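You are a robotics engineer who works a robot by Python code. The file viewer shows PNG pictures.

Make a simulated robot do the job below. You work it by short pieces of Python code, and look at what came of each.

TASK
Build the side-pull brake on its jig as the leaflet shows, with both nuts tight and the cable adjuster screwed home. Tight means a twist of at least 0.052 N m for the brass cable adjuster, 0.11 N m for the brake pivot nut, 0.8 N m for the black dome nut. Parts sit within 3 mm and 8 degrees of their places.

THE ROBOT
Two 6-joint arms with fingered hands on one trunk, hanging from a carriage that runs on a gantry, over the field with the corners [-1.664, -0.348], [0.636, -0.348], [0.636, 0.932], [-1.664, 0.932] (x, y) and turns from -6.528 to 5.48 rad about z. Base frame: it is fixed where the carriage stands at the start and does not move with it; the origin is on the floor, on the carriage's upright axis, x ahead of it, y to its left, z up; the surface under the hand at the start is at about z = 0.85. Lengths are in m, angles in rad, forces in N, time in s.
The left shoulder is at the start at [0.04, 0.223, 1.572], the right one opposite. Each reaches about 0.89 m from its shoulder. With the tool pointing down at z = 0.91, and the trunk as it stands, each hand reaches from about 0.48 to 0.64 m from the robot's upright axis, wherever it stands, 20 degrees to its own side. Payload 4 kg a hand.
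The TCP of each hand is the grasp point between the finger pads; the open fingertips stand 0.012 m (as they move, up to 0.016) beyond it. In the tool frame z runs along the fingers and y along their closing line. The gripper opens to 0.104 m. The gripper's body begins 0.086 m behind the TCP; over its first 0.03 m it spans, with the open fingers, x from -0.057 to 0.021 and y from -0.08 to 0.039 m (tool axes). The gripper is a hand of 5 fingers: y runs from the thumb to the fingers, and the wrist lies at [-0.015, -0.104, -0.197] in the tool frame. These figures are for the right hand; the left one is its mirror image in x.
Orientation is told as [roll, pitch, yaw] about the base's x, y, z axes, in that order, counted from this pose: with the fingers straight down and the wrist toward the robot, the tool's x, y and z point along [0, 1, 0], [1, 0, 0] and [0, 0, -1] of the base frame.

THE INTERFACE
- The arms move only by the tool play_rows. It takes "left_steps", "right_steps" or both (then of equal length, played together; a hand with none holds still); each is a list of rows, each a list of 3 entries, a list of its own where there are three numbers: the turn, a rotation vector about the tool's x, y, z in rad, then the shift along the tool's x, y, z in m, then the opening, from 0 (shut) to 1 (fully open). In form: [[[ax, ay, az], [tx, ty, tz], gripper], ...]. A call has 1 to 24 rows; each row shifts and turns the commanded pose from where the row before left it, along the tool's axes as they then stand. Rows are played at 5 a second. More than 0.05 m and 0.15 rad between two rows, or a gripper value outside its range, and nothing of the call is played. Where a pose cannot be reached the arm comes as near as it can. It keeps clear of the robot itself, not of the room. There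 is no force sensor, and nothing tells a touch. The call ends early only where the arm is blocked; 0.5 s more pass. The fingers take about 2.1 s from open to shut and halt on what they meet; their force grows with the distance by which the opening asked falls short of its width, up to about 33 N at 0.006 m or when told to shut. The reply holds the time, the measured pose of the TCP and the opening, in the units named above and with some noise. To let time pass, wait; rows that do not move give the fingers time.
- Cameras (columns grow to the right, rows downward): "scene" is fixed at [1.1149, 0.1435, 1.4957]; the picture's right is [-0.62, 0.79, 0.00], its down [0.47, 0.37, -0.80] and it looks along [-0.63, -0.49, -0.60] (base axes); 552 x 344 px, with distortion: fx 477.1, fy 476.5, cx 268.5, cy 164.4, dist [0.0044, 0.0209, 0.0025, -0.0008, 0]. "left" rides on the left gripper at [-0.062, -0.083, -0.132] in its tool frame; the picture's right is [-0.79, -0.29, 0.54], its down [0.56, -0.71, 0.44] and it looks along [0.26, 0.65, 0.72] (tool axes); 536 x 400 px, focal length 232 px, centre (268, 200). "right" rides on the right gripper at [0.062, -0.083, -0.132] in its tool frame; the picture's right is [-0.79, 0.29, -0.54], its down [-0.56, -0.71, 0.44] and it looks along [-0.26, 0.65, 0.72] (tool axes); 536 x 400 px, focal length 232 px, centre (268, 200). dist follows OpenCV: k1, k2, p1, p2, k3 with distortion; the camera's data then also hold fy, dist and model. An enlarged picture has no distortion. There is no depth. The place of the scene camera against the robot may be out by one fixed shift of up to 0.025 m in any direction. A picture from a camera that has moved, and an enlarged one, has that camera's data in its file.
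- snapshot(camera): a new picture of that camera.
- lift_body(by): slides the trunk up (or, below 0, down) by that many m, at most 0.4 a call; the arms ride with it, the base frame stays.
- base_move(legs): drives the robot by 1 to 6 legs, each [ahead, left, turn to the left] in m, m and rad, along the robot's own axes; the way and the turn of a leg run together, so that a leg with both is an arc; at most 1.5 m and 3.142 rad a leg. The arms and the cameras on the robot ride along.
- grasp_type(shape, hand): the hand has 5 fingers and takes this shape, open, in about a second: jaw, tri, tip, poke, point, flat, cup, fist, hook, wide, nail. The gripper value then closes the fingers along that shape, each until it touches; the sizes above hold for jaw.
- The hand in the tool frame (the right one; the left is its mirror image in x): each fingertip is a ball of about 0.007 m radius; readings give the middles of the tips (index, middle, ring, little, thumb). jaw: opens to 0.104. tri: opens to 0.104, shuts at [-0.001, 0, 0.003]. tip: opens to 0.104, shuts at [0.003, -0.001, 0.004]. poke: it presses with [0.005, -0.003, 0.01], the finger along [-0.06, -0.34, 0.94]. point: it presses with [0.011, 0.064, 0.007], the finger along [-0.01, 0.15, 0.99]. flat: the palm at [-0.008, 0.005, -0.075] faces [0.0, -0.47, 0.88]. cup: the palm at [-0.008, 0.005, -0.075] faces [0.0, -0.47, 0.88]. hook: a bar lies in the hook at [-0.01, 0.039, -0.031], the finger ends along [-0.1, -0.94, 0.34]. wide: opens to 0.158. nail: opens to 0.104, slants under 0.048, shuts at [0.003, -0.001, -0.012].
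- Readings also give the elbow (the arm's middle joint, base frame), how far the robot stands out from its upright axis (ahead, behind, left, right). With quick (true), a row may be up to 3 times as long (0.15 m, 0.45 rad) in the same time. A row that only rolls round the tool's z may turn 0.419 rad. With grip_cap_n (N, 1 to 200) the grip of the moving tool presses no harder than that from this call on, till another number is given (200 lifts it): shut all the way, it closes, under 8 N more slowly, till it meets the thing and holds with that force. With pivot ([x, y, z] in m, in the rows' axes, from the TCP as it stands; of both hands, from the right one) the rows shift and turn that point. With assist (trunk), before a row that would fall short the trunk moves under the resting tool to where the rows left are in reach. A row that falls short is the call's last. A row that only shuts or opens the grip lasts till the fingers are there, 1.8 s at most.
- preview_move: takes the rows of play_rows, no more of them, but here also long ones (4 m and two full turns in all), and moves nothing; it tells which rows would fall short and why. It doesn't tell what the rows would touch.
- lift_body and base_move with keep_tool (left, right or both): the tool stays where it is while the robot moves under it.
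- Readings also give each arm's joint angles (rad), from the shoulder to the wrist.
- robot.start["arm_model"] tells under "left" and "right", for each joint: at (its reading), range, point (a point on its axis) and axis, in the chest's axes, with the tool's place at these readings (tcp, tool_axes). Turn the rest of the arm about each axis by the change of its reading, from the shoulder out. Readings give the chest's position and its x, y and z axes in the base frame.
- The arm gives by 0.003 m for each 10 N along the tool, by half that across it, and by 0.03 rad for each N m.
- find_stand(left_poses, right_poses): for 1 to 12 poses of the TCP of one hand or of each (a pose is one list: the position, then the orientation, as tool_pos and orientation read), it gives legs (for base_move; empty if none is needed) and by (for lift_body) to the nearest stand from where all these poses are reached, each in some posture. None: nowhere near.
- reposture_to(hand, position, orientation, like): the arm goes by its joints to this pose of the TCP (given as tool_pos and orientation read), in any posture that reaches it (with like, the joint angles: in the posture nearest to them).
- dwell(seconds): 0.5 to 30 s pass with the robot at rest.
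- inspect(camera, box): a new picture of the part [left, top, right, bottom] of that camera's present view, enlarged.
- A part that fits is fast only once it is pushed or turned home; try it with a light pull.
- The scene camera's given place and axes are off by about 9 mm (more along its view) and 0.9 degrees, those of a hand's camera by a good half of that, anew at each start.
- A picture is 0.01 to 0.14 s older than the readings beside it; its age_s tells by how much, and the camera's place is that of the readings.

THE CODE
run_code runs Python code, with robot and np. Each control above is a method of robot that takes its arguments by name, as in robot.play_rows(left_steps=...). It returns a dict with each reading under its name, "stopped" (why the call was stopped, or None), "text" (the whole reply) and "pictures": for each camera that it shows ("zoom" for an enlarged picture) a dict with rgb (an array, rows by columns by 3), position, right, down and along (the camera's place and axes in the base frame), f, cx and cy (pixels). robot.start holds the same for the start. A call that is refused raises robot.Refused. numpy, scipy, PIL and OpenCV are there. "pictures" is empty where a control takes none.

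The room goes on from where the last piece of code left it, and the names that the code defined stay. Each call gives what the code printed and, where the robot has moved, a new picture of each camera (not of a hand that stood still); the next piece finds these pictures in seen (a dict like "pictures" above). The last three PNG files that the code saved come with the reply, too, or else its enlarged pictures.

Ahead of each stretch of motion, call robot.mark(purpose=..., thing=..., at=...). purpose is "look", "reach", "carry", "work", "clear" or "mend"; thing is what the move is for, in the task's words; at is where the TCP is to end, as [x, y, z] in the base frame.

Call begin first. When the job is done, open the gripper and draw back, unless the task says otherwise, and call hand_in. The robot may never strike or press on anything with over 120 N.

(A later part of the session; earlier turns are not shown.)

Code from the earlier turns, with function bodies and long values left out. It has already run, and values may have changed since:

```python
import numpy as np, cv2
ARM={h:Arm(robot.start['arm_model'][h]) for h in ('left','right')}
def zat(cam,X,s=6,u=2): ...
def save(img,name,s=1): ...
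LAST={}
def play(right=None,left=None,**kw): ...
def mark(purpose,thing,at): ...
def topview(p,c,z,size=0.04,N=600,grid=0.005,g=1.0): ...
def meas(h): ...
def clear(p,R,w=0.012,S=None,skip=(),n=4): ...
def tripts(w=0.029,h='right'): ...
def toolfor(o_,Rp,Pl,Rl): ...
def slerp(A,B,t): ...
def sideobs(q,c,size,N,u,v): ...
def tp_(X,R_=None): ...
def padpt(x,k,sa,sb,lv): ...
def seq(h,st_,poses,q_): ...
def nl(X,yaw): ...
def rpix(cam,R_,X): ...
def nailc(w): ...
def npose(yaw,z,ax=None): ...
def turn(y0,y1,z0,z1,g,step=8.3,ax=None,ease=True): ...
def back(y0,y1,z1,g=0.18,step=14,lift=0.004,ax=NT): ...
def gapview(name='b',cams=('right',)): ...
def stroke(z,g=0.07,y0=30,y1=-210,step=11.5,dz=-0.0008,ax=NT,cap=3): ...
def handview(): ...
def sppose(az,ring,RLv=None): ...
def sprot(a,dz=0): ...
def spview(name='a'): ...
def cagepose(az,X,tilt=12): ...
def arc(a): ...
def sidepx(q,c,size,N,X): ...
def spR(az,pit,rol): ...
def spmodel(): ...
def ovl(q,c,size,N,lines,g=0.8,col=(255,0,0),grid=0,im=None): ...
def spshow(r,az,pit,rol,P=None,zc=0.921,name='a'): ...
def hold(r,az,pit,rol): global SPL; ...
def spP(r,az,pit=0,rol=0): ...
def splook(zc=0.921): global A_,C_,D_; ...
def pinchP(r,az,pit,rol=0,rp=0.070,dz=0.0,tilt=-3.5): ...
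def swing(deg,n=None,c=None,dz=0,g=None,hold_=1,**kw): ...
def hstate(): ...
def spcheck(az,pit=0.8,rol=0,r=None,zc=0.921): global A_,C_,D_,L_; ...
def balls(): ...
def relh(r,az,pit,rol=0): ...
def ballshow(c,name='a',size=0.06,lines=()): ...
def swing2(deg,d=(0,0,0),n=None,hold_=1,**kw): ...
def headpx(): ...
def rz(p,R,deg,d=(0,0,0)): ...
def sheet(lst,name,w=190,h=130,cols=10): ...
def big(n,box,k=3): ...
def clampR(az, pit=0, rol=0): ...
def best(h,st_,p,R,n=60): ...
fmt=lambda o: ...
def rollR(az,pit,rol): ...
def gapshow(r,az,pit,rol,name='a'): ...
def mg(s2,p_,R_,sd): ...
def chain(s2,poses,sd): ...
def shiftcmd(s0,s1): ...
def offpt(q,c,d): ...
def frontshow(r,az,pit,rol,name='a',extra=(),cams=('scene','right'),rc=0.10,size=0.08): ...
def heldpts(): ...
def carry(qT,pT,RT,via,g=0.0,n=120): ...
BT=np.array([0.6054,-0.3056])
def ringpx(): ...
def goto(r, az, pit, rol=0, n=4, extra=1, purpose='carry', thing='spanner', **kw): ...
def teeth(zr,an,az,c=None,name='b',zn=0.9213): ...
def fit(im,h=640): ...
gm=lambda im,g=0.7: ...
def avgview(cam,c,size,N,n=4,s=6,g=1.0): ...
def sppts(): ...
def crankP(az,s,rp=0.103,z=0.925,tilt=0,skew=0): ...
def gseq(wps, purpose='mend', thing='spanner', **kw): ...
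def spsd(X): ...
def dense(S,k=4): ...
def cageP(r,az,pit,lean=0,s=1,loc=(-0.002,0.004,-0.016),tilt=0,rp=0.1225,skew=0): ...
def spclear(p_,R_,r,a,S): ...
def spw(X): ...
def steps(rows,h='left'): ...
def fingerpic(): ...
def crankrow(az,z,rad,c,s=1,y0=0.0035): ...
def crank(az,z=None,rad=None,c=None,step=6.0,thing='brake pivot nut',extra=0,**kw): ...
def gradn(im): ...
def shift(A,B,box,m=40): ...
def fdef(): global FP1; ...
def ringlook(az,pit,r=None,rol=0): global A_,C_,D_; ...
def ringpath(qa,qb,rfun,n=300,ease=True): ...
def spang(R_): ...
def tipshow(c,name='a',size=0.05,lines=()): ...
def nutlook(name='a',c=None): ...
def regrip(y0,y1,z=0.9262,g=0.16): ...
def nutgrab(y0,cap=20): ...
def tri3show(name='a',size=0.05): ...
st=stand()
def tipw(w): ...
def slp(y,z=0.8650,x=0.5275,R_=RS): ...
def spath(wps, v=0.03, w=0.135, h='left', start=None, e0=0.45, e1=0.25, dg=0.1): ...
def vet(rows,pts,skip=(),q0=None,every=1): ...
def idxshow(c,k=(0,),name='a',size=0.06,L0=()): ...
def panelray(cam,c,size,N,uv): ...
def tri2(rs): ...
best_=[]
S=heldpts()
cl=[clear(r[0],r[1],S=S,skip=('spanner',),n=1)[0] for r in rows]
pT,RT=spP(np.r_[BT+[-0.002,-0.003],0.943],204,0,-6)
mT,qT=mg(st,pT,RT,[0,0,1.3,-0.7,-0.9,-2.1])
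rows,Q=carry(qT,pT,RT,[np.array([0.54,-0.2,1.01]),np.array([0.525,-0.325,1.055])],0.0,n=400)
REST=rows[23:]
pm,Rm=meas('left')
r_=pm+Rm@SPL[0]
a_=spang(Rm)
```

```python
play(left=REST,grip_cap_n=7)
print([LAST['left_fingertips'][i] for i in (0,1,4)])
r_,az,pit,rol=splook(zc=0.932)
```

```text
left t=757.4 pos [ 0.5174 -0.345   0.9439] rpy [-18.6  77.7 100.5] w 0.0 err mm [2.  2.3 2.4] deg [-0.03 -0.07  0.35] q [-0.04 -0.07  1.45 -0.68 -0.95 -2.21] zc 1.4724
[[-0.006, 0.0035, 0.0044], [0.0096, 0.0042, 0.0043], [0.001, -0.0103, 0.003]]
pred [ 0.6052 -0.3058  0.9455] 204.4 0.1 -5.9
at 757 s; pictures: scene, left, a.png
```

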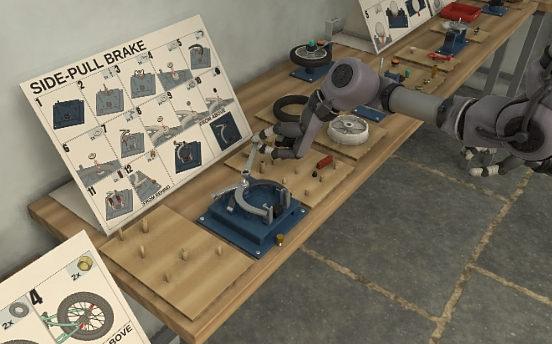

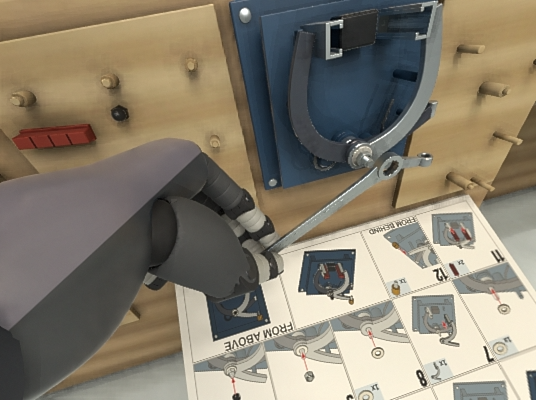

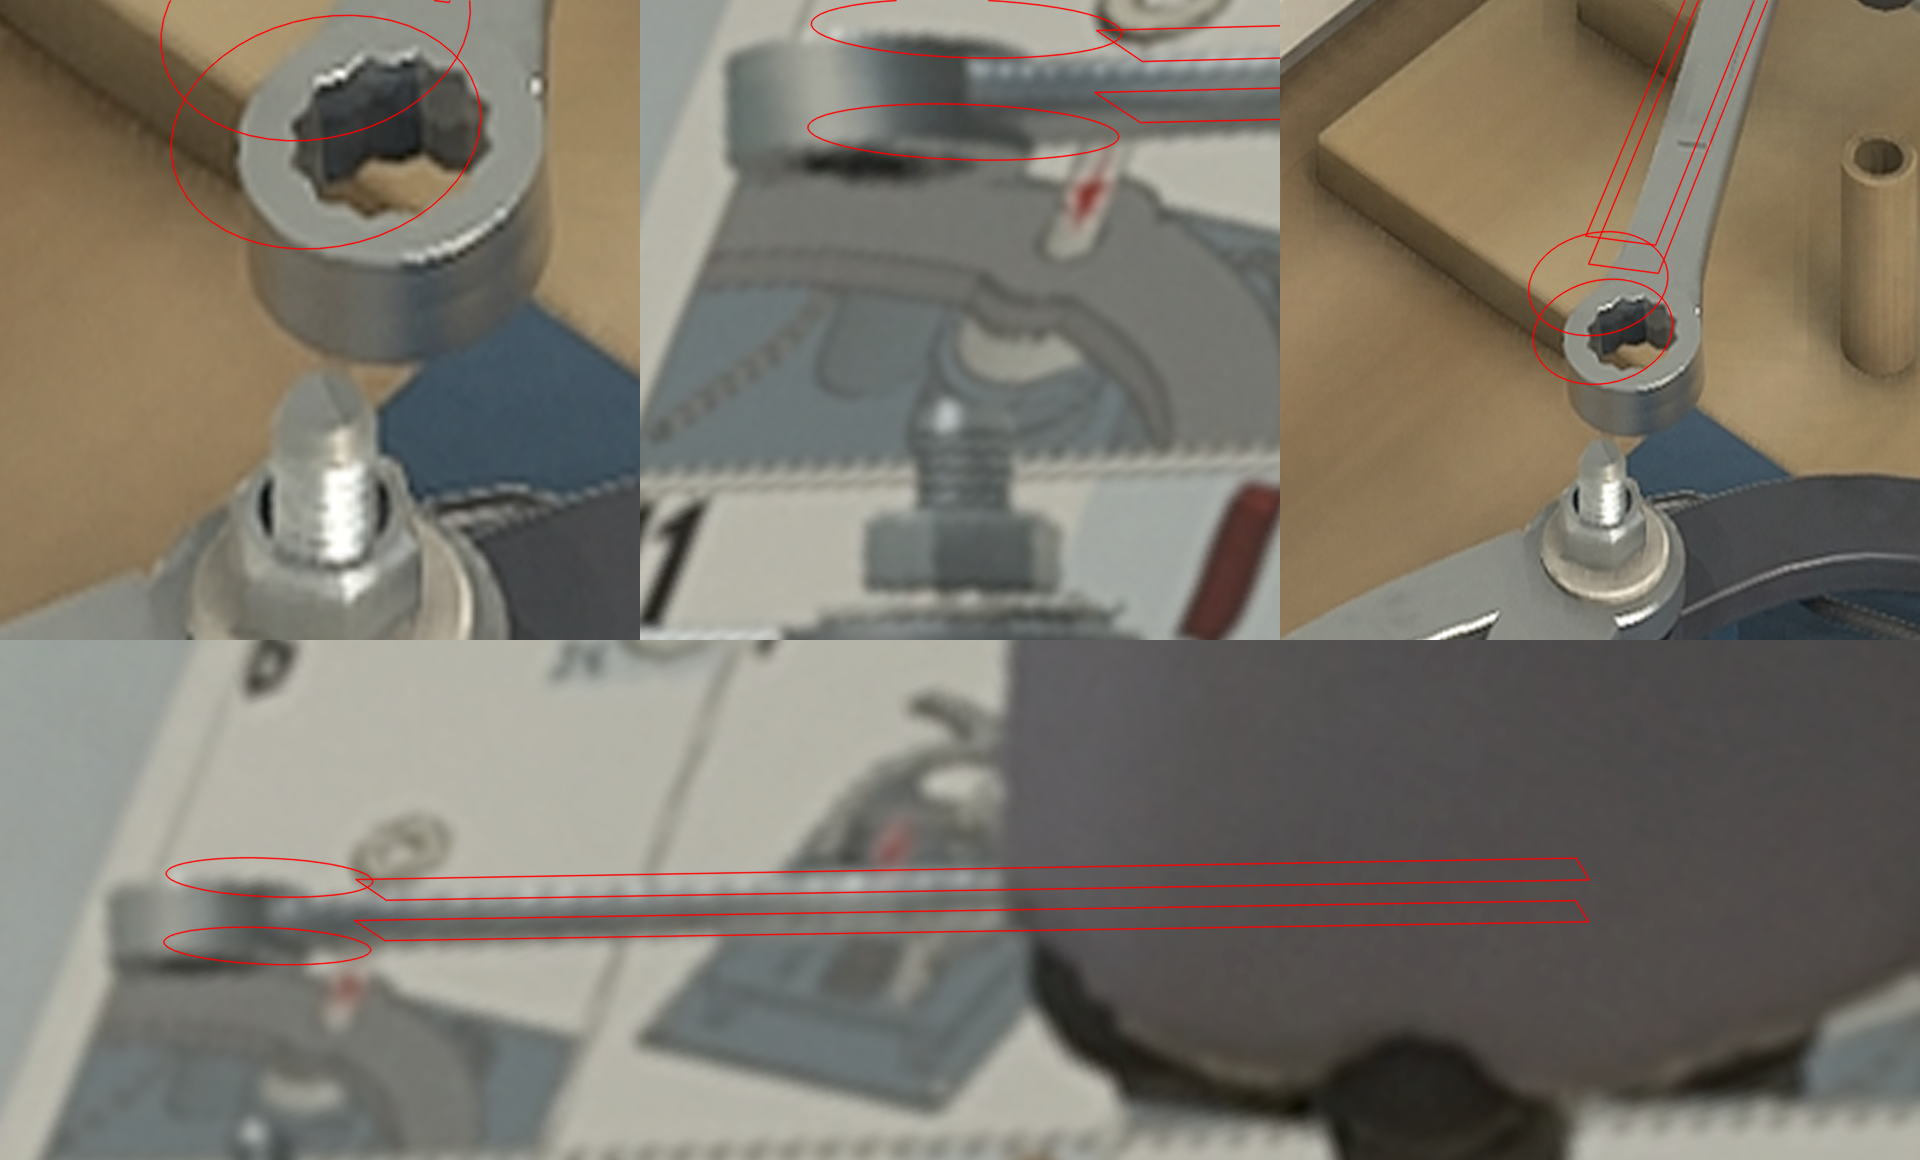

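```python
r1=np.array([0.6061,-0.2996,0.9442]); A_=zat('scene',np.r_[BT,0.938],6,2); C_=zat('right',np.r_[BT,0.938],6,2)
spshow(r1,207.3,-0.7,-2,zc=0.938)
teeth(0.9472,207.3,207.3,c=r1[:2],name='b',zn=0.9212)
```

```text
at 757 s; pictures: a.png, b.png
```

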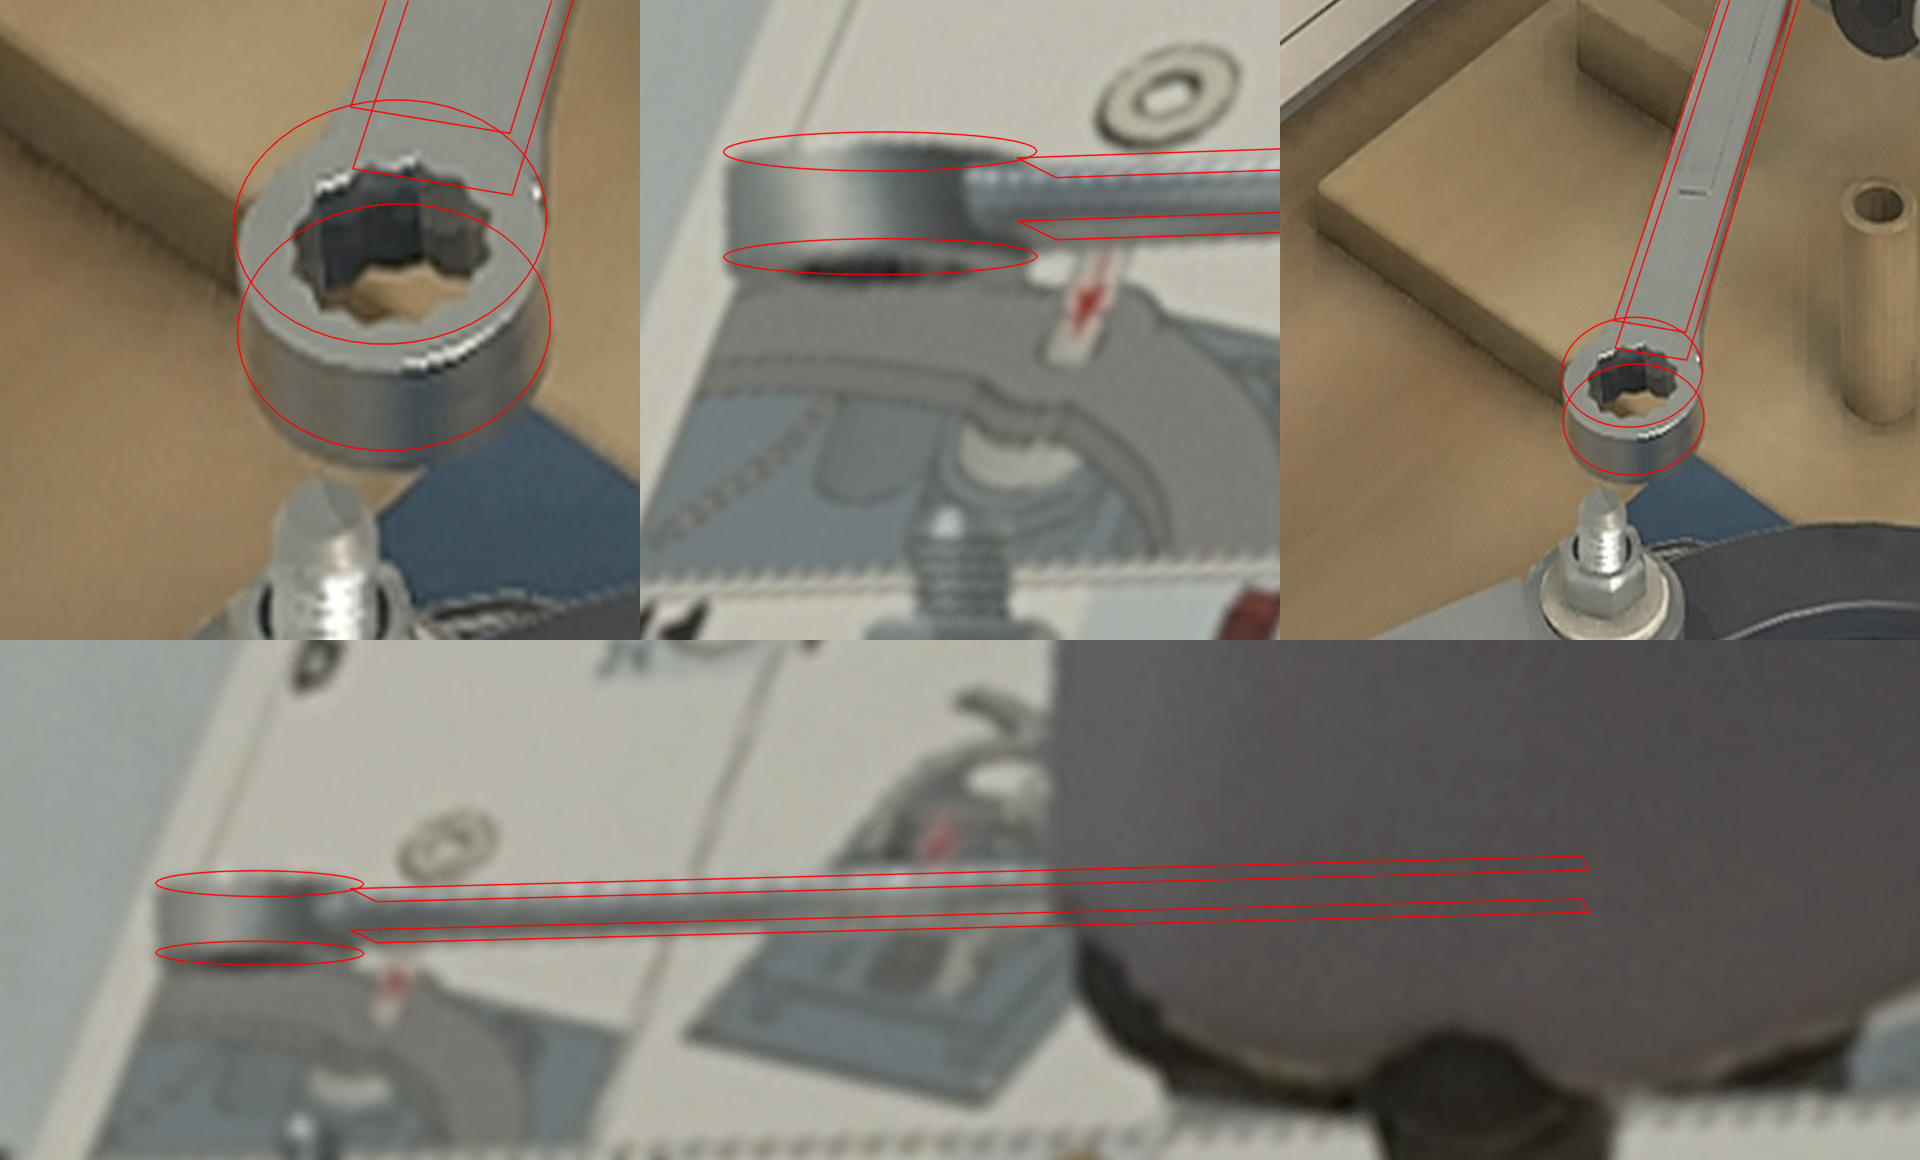

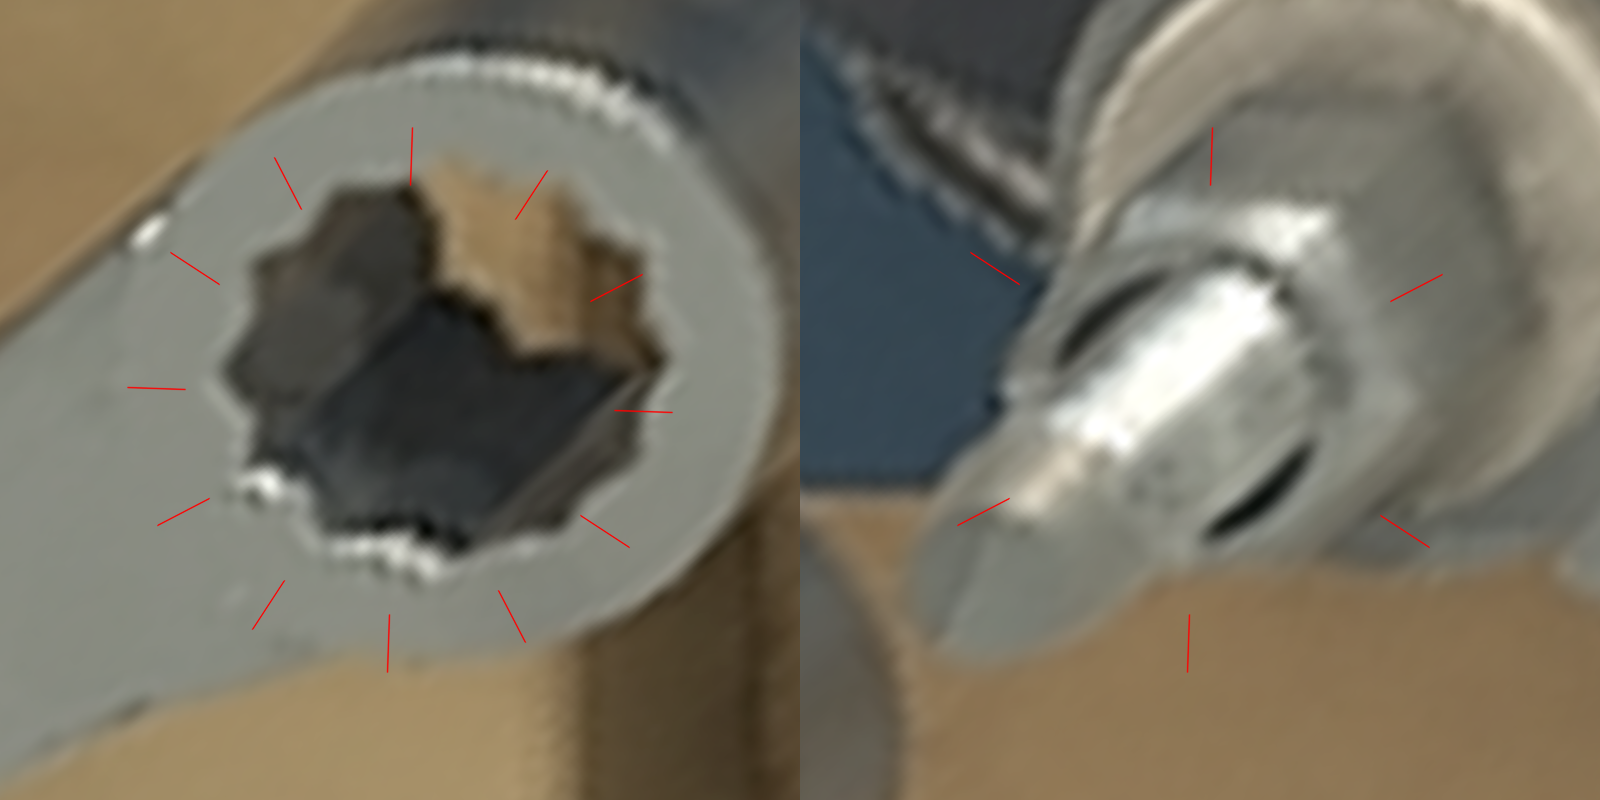

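```python
hold(np.array([0.6063,-0.2994,0.9436]),207.5,-0.8,-2)
BN=BT+[-0.0005,0.0004]
gseq([(np.r_[BN,0.938],205,-0.3,-2,2),(np.r_[BN,0.9315],204.5,0,-2,2),(np.r_[BN,0.9315],204.5,0,-2,1)],purpose='carry',grip_cap_n=7)
r_,az,pit,rol=splook(zc=0.926)
```

```text
left t=758.4 pos [ 0.5136 -0.3463  0.9303] rpy [-20.5  77.4  95.3] w 0.0 err mm [2.  2.  2.3] deg [-0.08  0.28  0.04] q [-0.04 -0.06  1.41 -0.67 -0.89 -2.24] zc 1.4724
pred [ 0.605  -0.3058  0.9308] 204.2 -0.3 -2.1
at 758 s; pictures: scene, left, a.png
```

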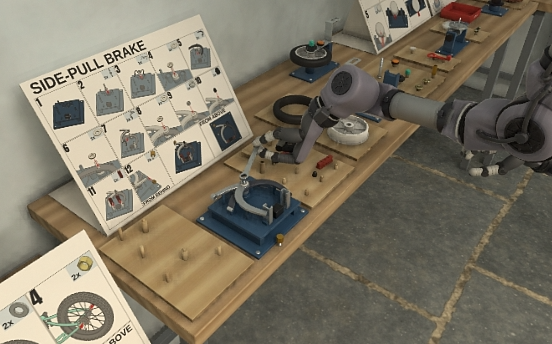

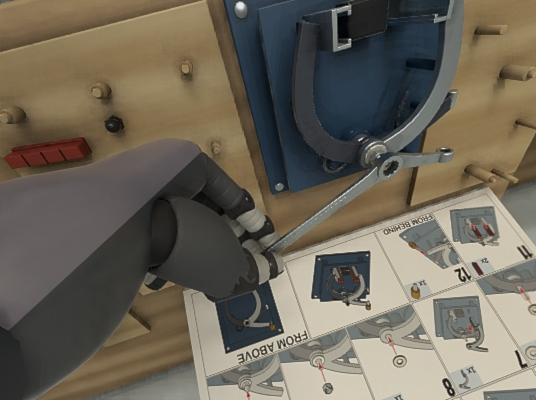

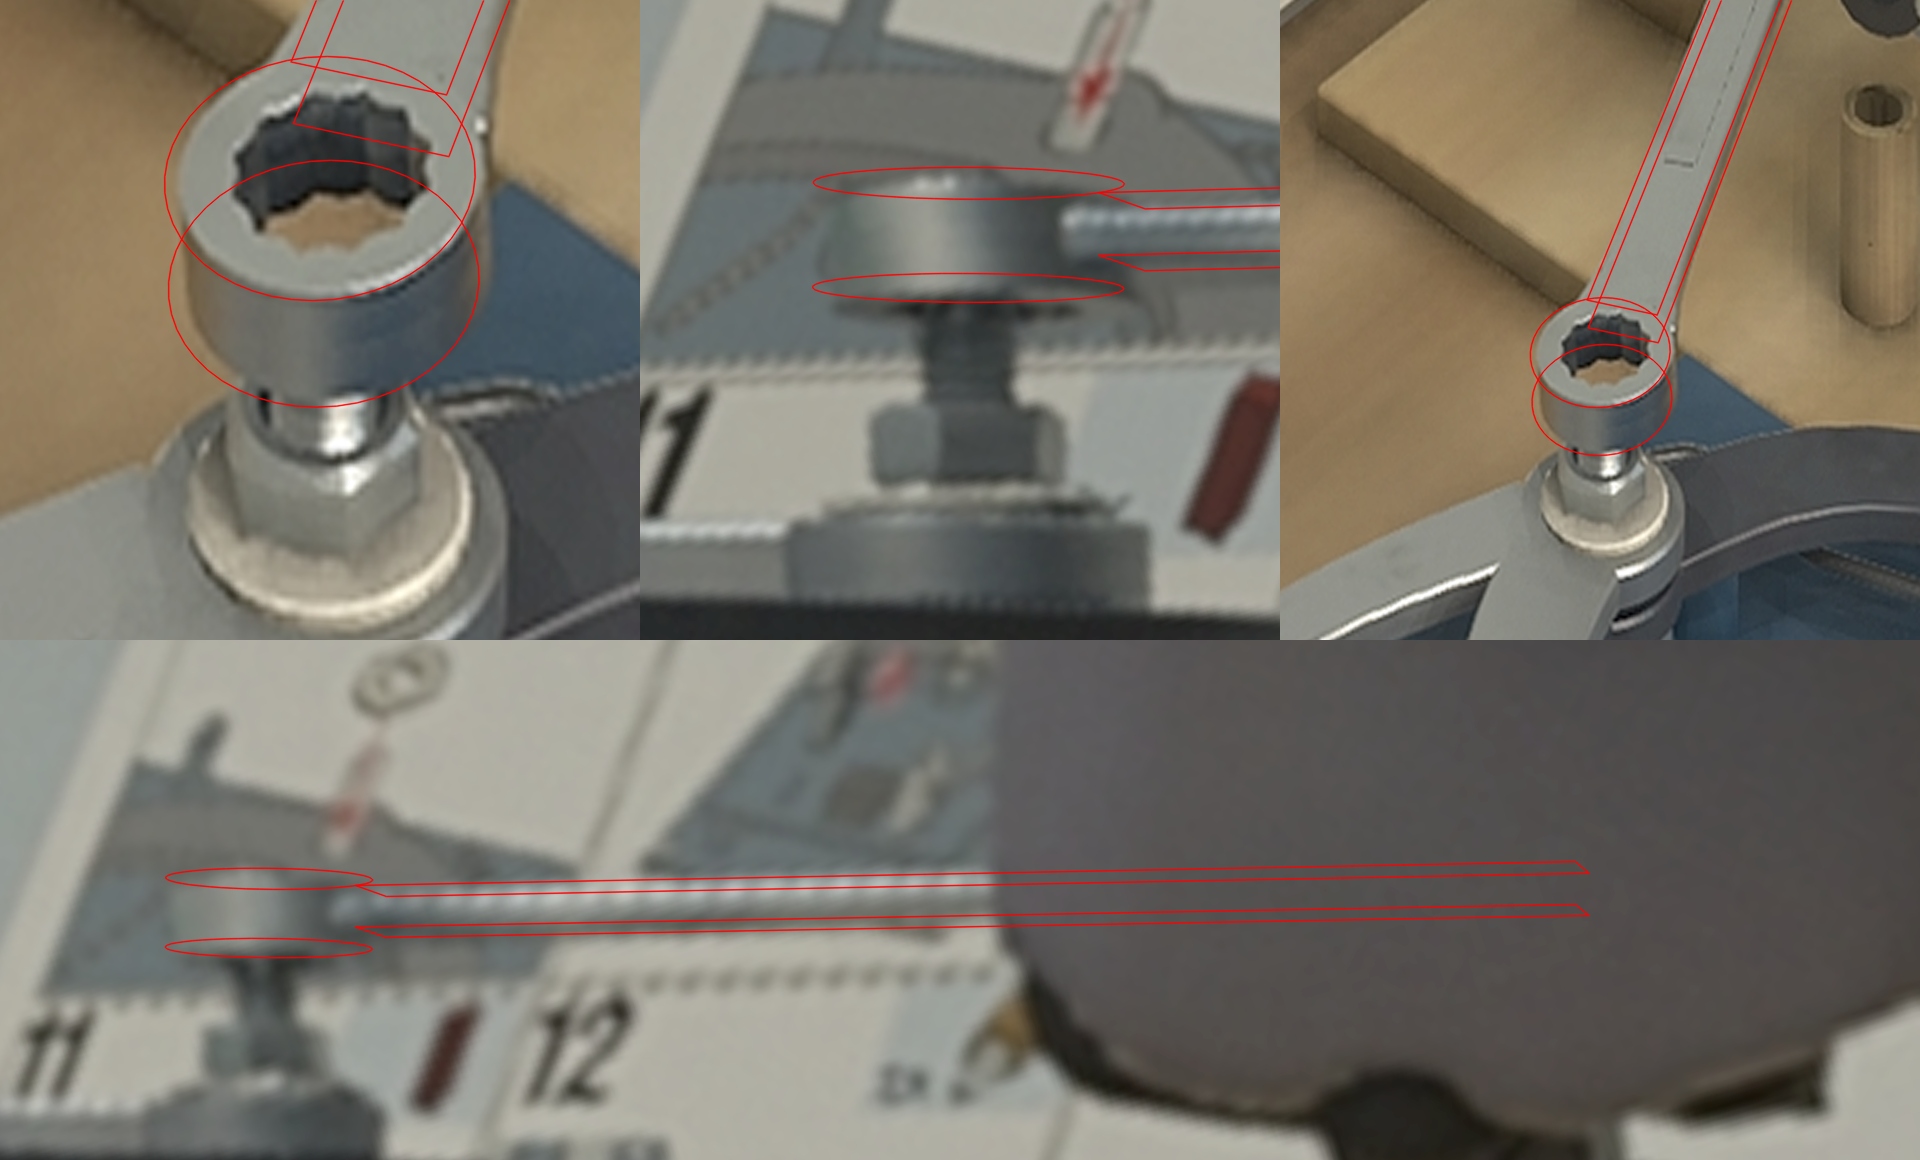

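```python
hold(np.array([0.6044,-0.3055,0.9304]),204.2,-0.3,-2.1)
gseq([(np.r_[BN,0.9245],204.2,0,-2,2),(np.r_[BN,0.9190],204.2,0,-2,3),(np.r_[BN,0.9190],204.2,0,-2,1)],purpose='carry',grip_cap_n=7)
r_,az,pit,rol=splook(zc=0.921)
```

```text
left t=759.7 pos [ 0.5149 -0.3447  0.9181] rpy [-23.5  77.5  92.5] w 0.0 err mm [2.8 3.3 2. ] deg [-0.15 -0.06  0.12] q [-0.04 -0.05  1.36 -0.71 -0.85 -2.2 ] zc 1.4724
pred [ 0.6056 -0.3038  0.9192] 204.3 0.3 -1.8
at 760 s; pictures: scene, left, a.png
```

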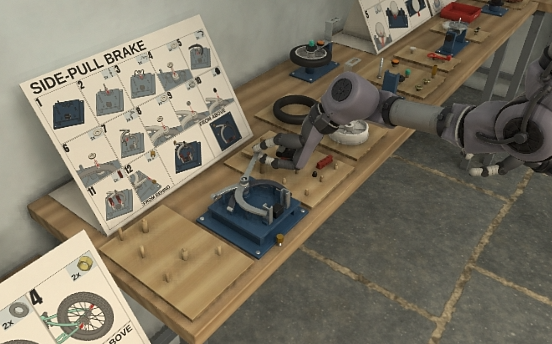

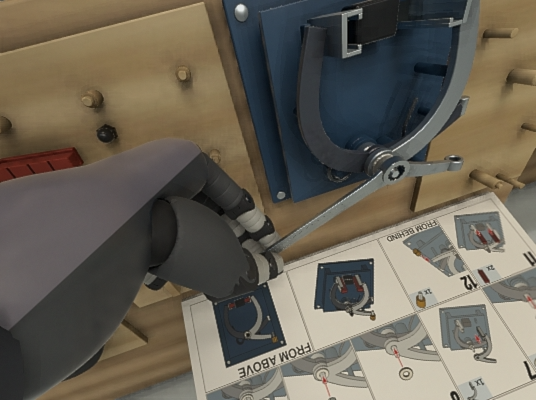

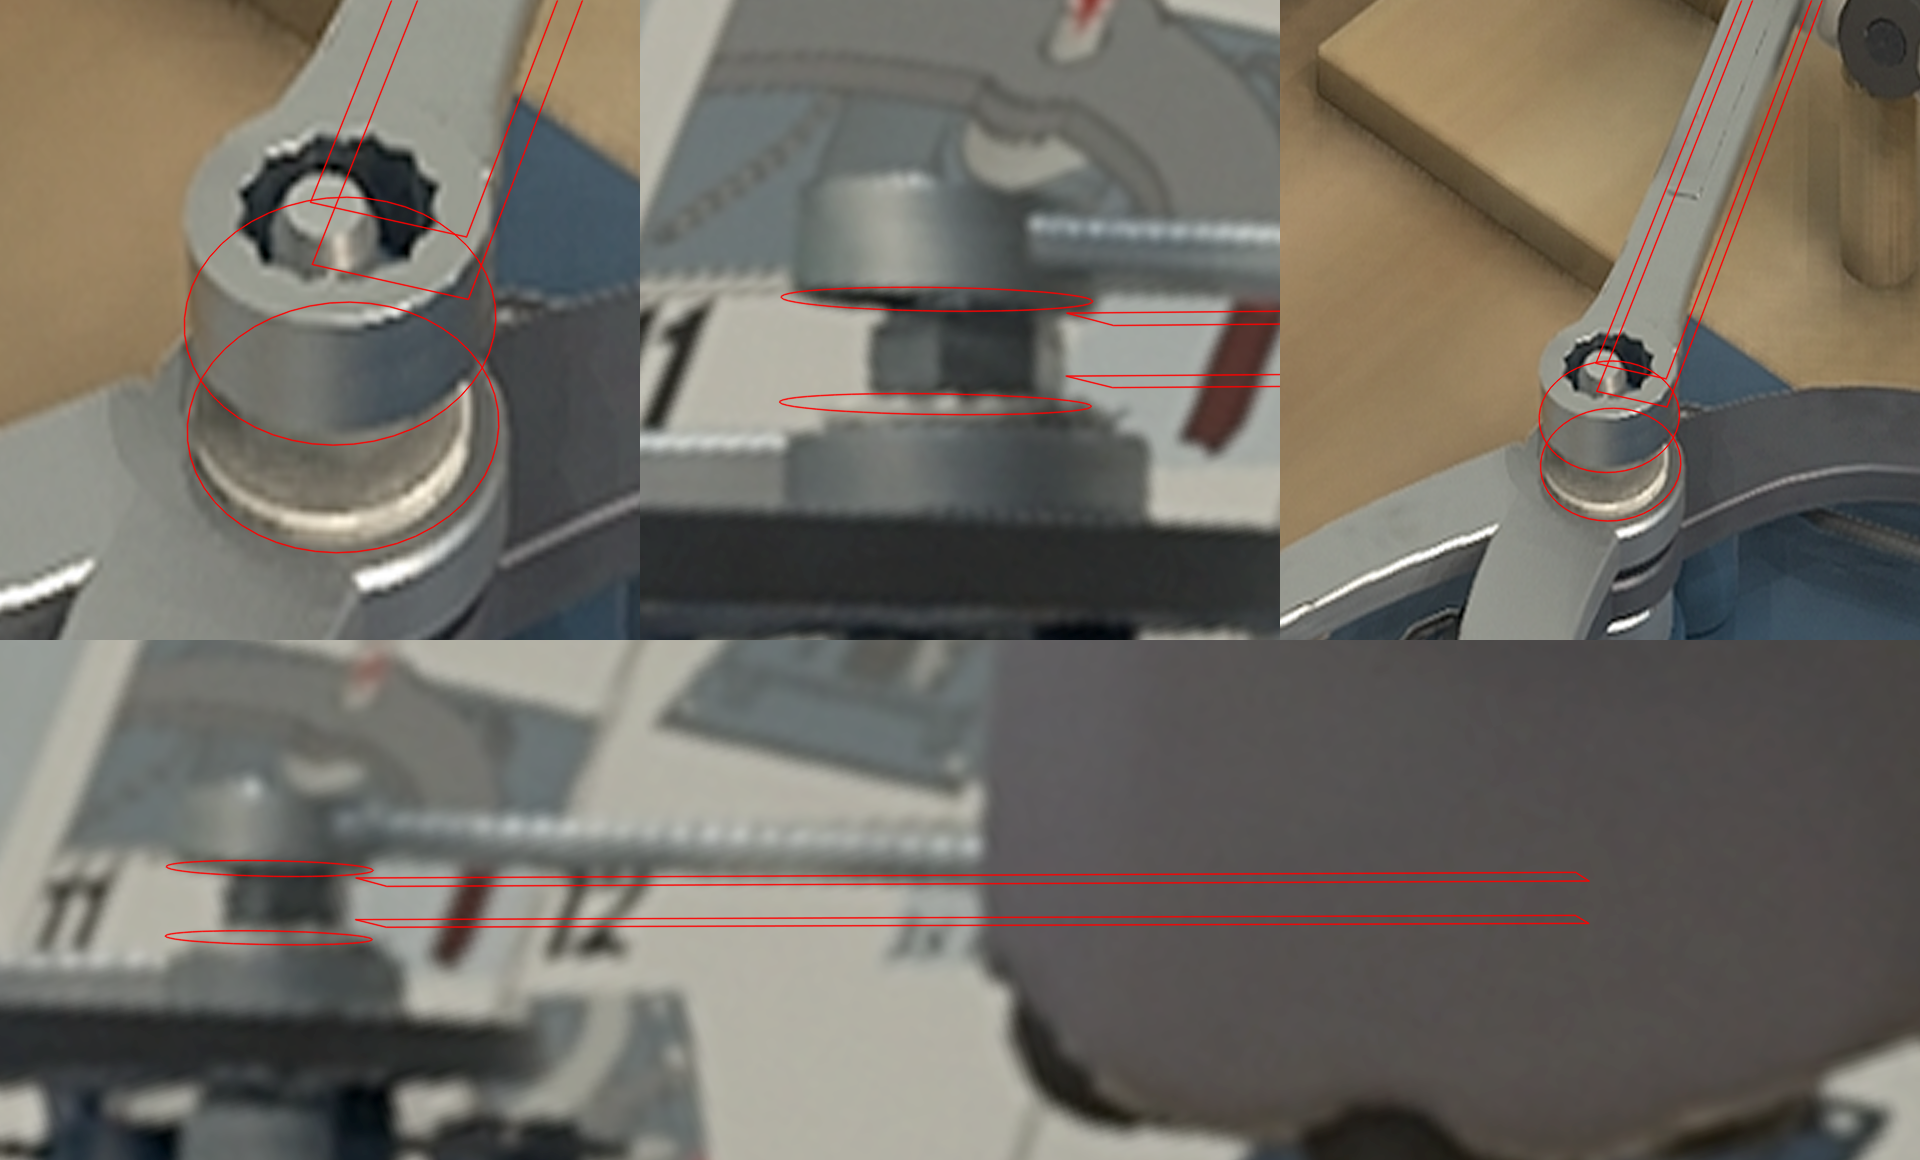

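```python
pm,Rm=meas('left'); r0=pm+Rm@SPL[0]; r1=r0+[-0.0004,-0.0015,0]
gseq([(r1,204.3,0.3,-1.8,1),(r1,207,0.3,-1.8,2),(r1,202,0.3,-1.8,3),(r1,202,0.3,-1.8,1)],purpose='carry',grip_cap_n=7)
r_,az,pit,rol=splook(zc=0.921)
```

```text
left t=761.3 pos [ 0.5131 -0.3434  0.9186] rpy [-23.8  77.6  89.9] w 0.0 err mm [3.1 2.4 2.6] deg [-0.29 -0.11  0.17] q [-0.06 -0.05  1.38 -0.68 -0.83 -2.24] zc 1.4724
pred [ 0.6054 -0.306   0.9198] 202.1 0.3 -1.7
at 761 s; pictures: scene, a.png
```

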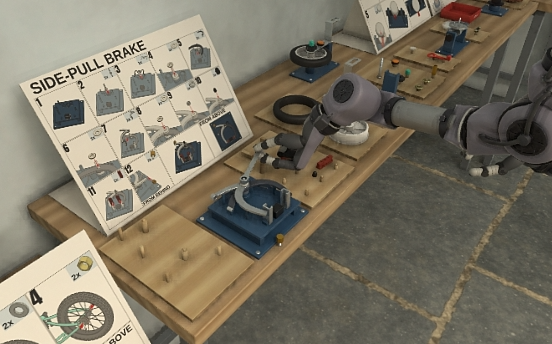

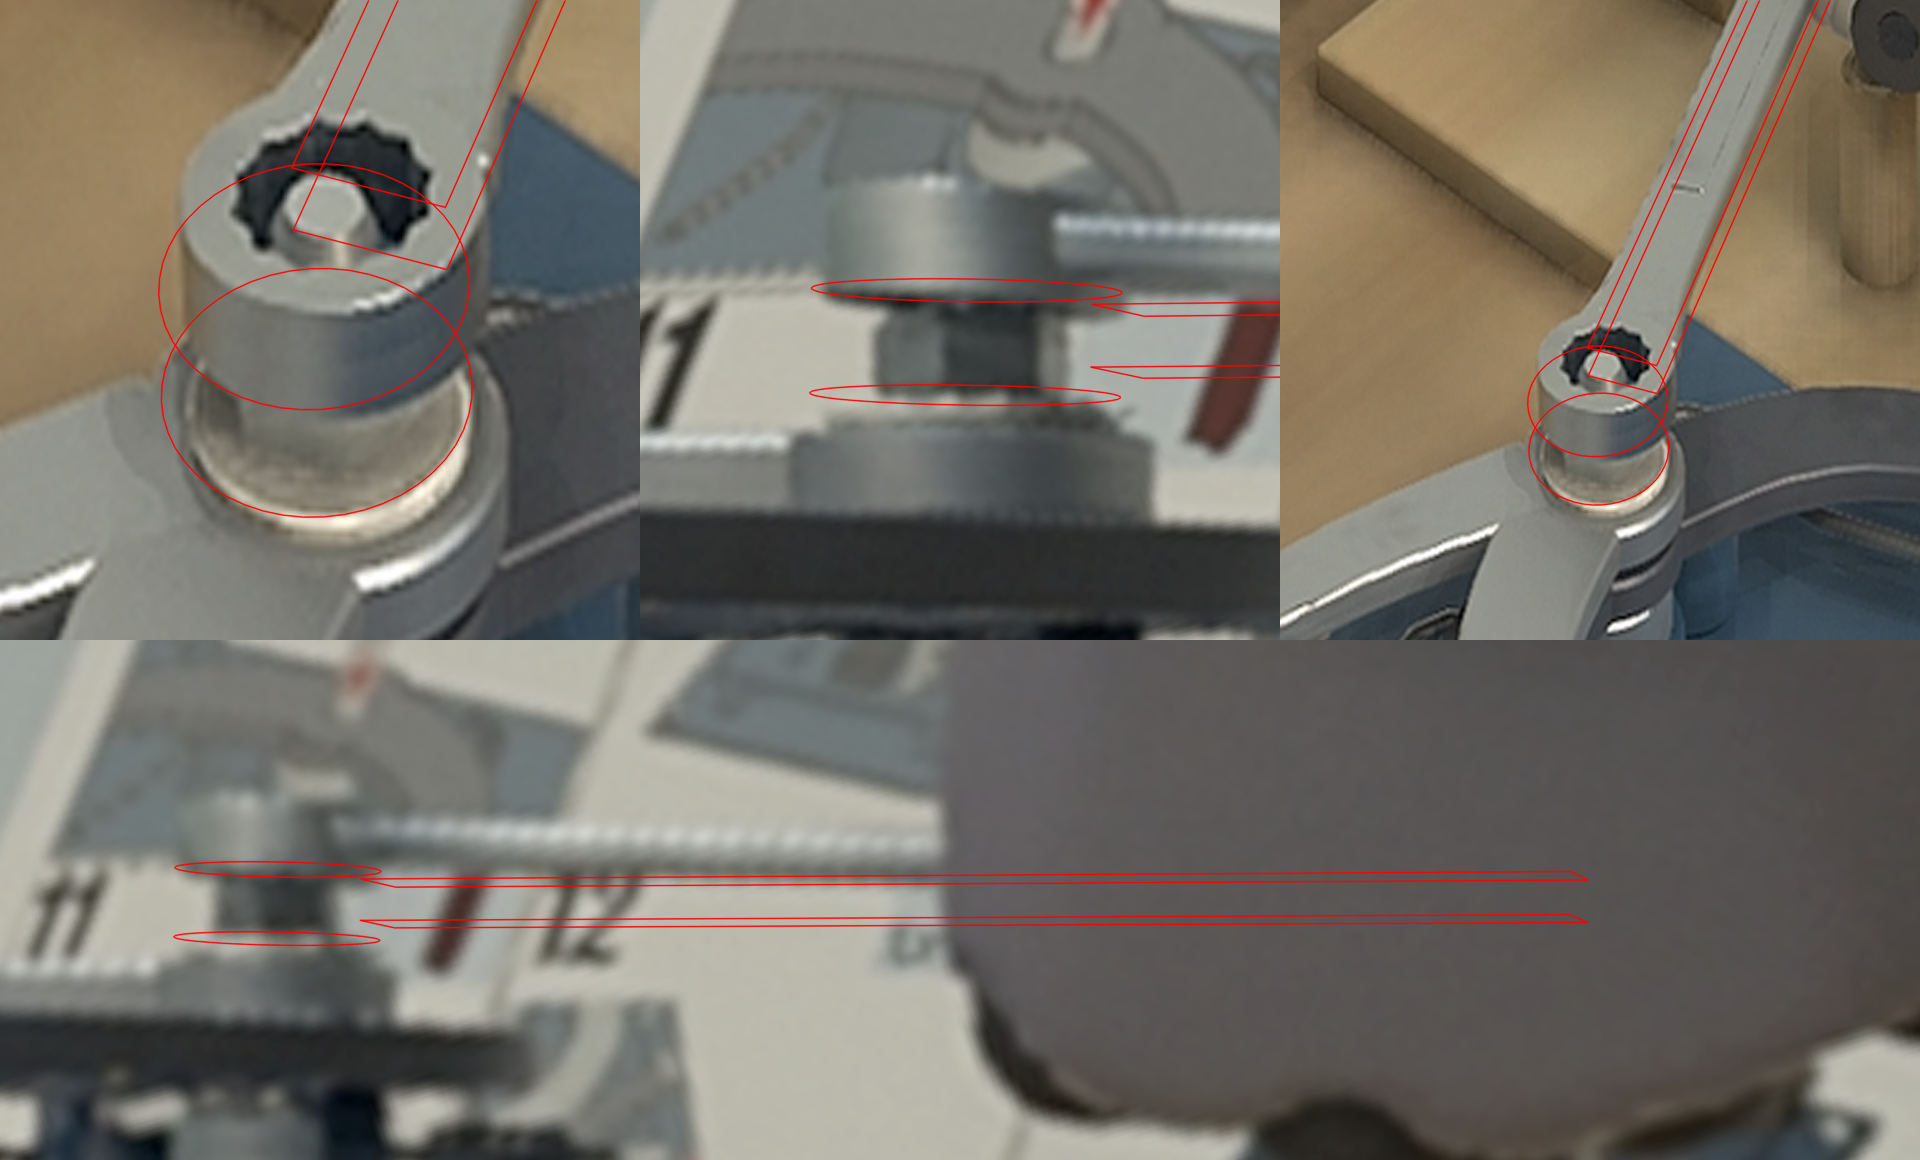

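```python
teeth(0.9282,202,178,c=BN,name='b',zn=0.9185)
c=np.r_[BN,0.9225]
L_=zat('left',c,6,3); C2=avgview('right',c,0.024,800)
save(np.hstack([topview(L_,np.r_[BN,0],0.9282,0.022,800,grid=0,g=0.8),fit(gm(L_['rgb'],0.8),800)[:,100:900],C2]),'a')
```

```text
at 761 s; pictures: b.png
```

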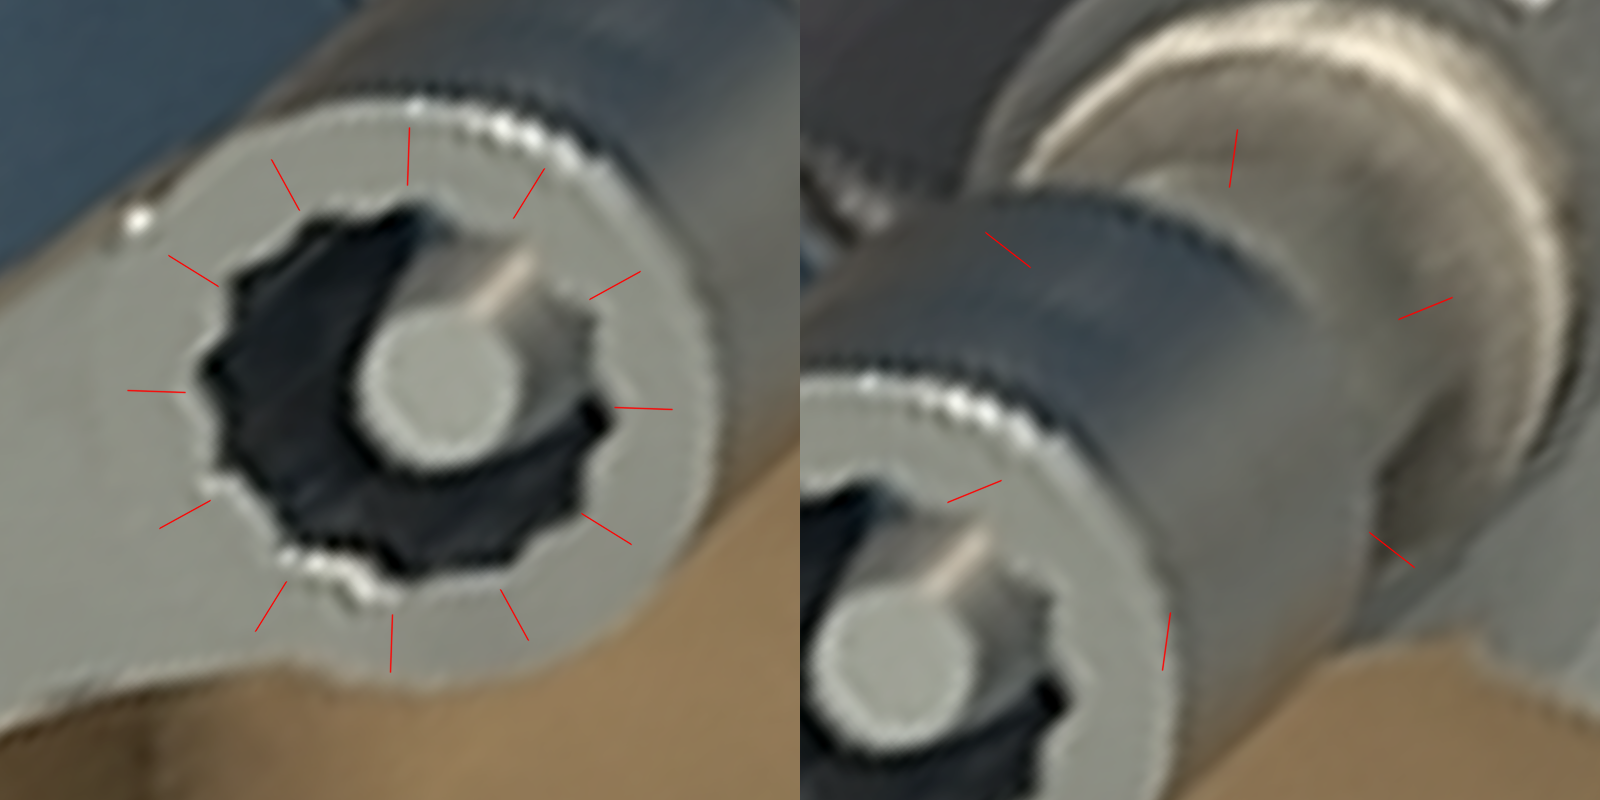

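```python
pm,Rm=meas('left'); r0=pm+Rm@SPL[0]; r1=np.r_[r0[:2]+[0.0005,0.0],0.9160]
gseq([(r1,200,-4.5,-1.0,2),(r1,198,-4.5,0,1),(r1,203.5,-4.5,-1,3),(r1,201,-3.5,-1,2),(r1,201,-3.5,-1,1)],purpose='carry',grip_cap_n=7)
r_,az,pit,rol=splook(zc=0.921); print([LAST['left_fingertips'][i] for i in (0,1,4)])
```

```text
left t=763.2 pos [ 0.5125 -0.3426  0.9214] rpy [ -5.4  78.7 106.8] w 0.0 err mm [2.7 1.4 2.3] deg [0.14 0.17 0.09] q [-0.09 -0.04  1.44 -0.6  -0.8  -2.27] zc 1.4724
pred [ 0.6053 -0.3071  0.9158] 200.9 -3.6 -1.5
[[-0.006, 0.0035, 0.0044], [0.0096, 0.0042, 0.0043], [0.001, -0.0103, 0.003]]
at 763 s; pictures: scene, left, a.png
```

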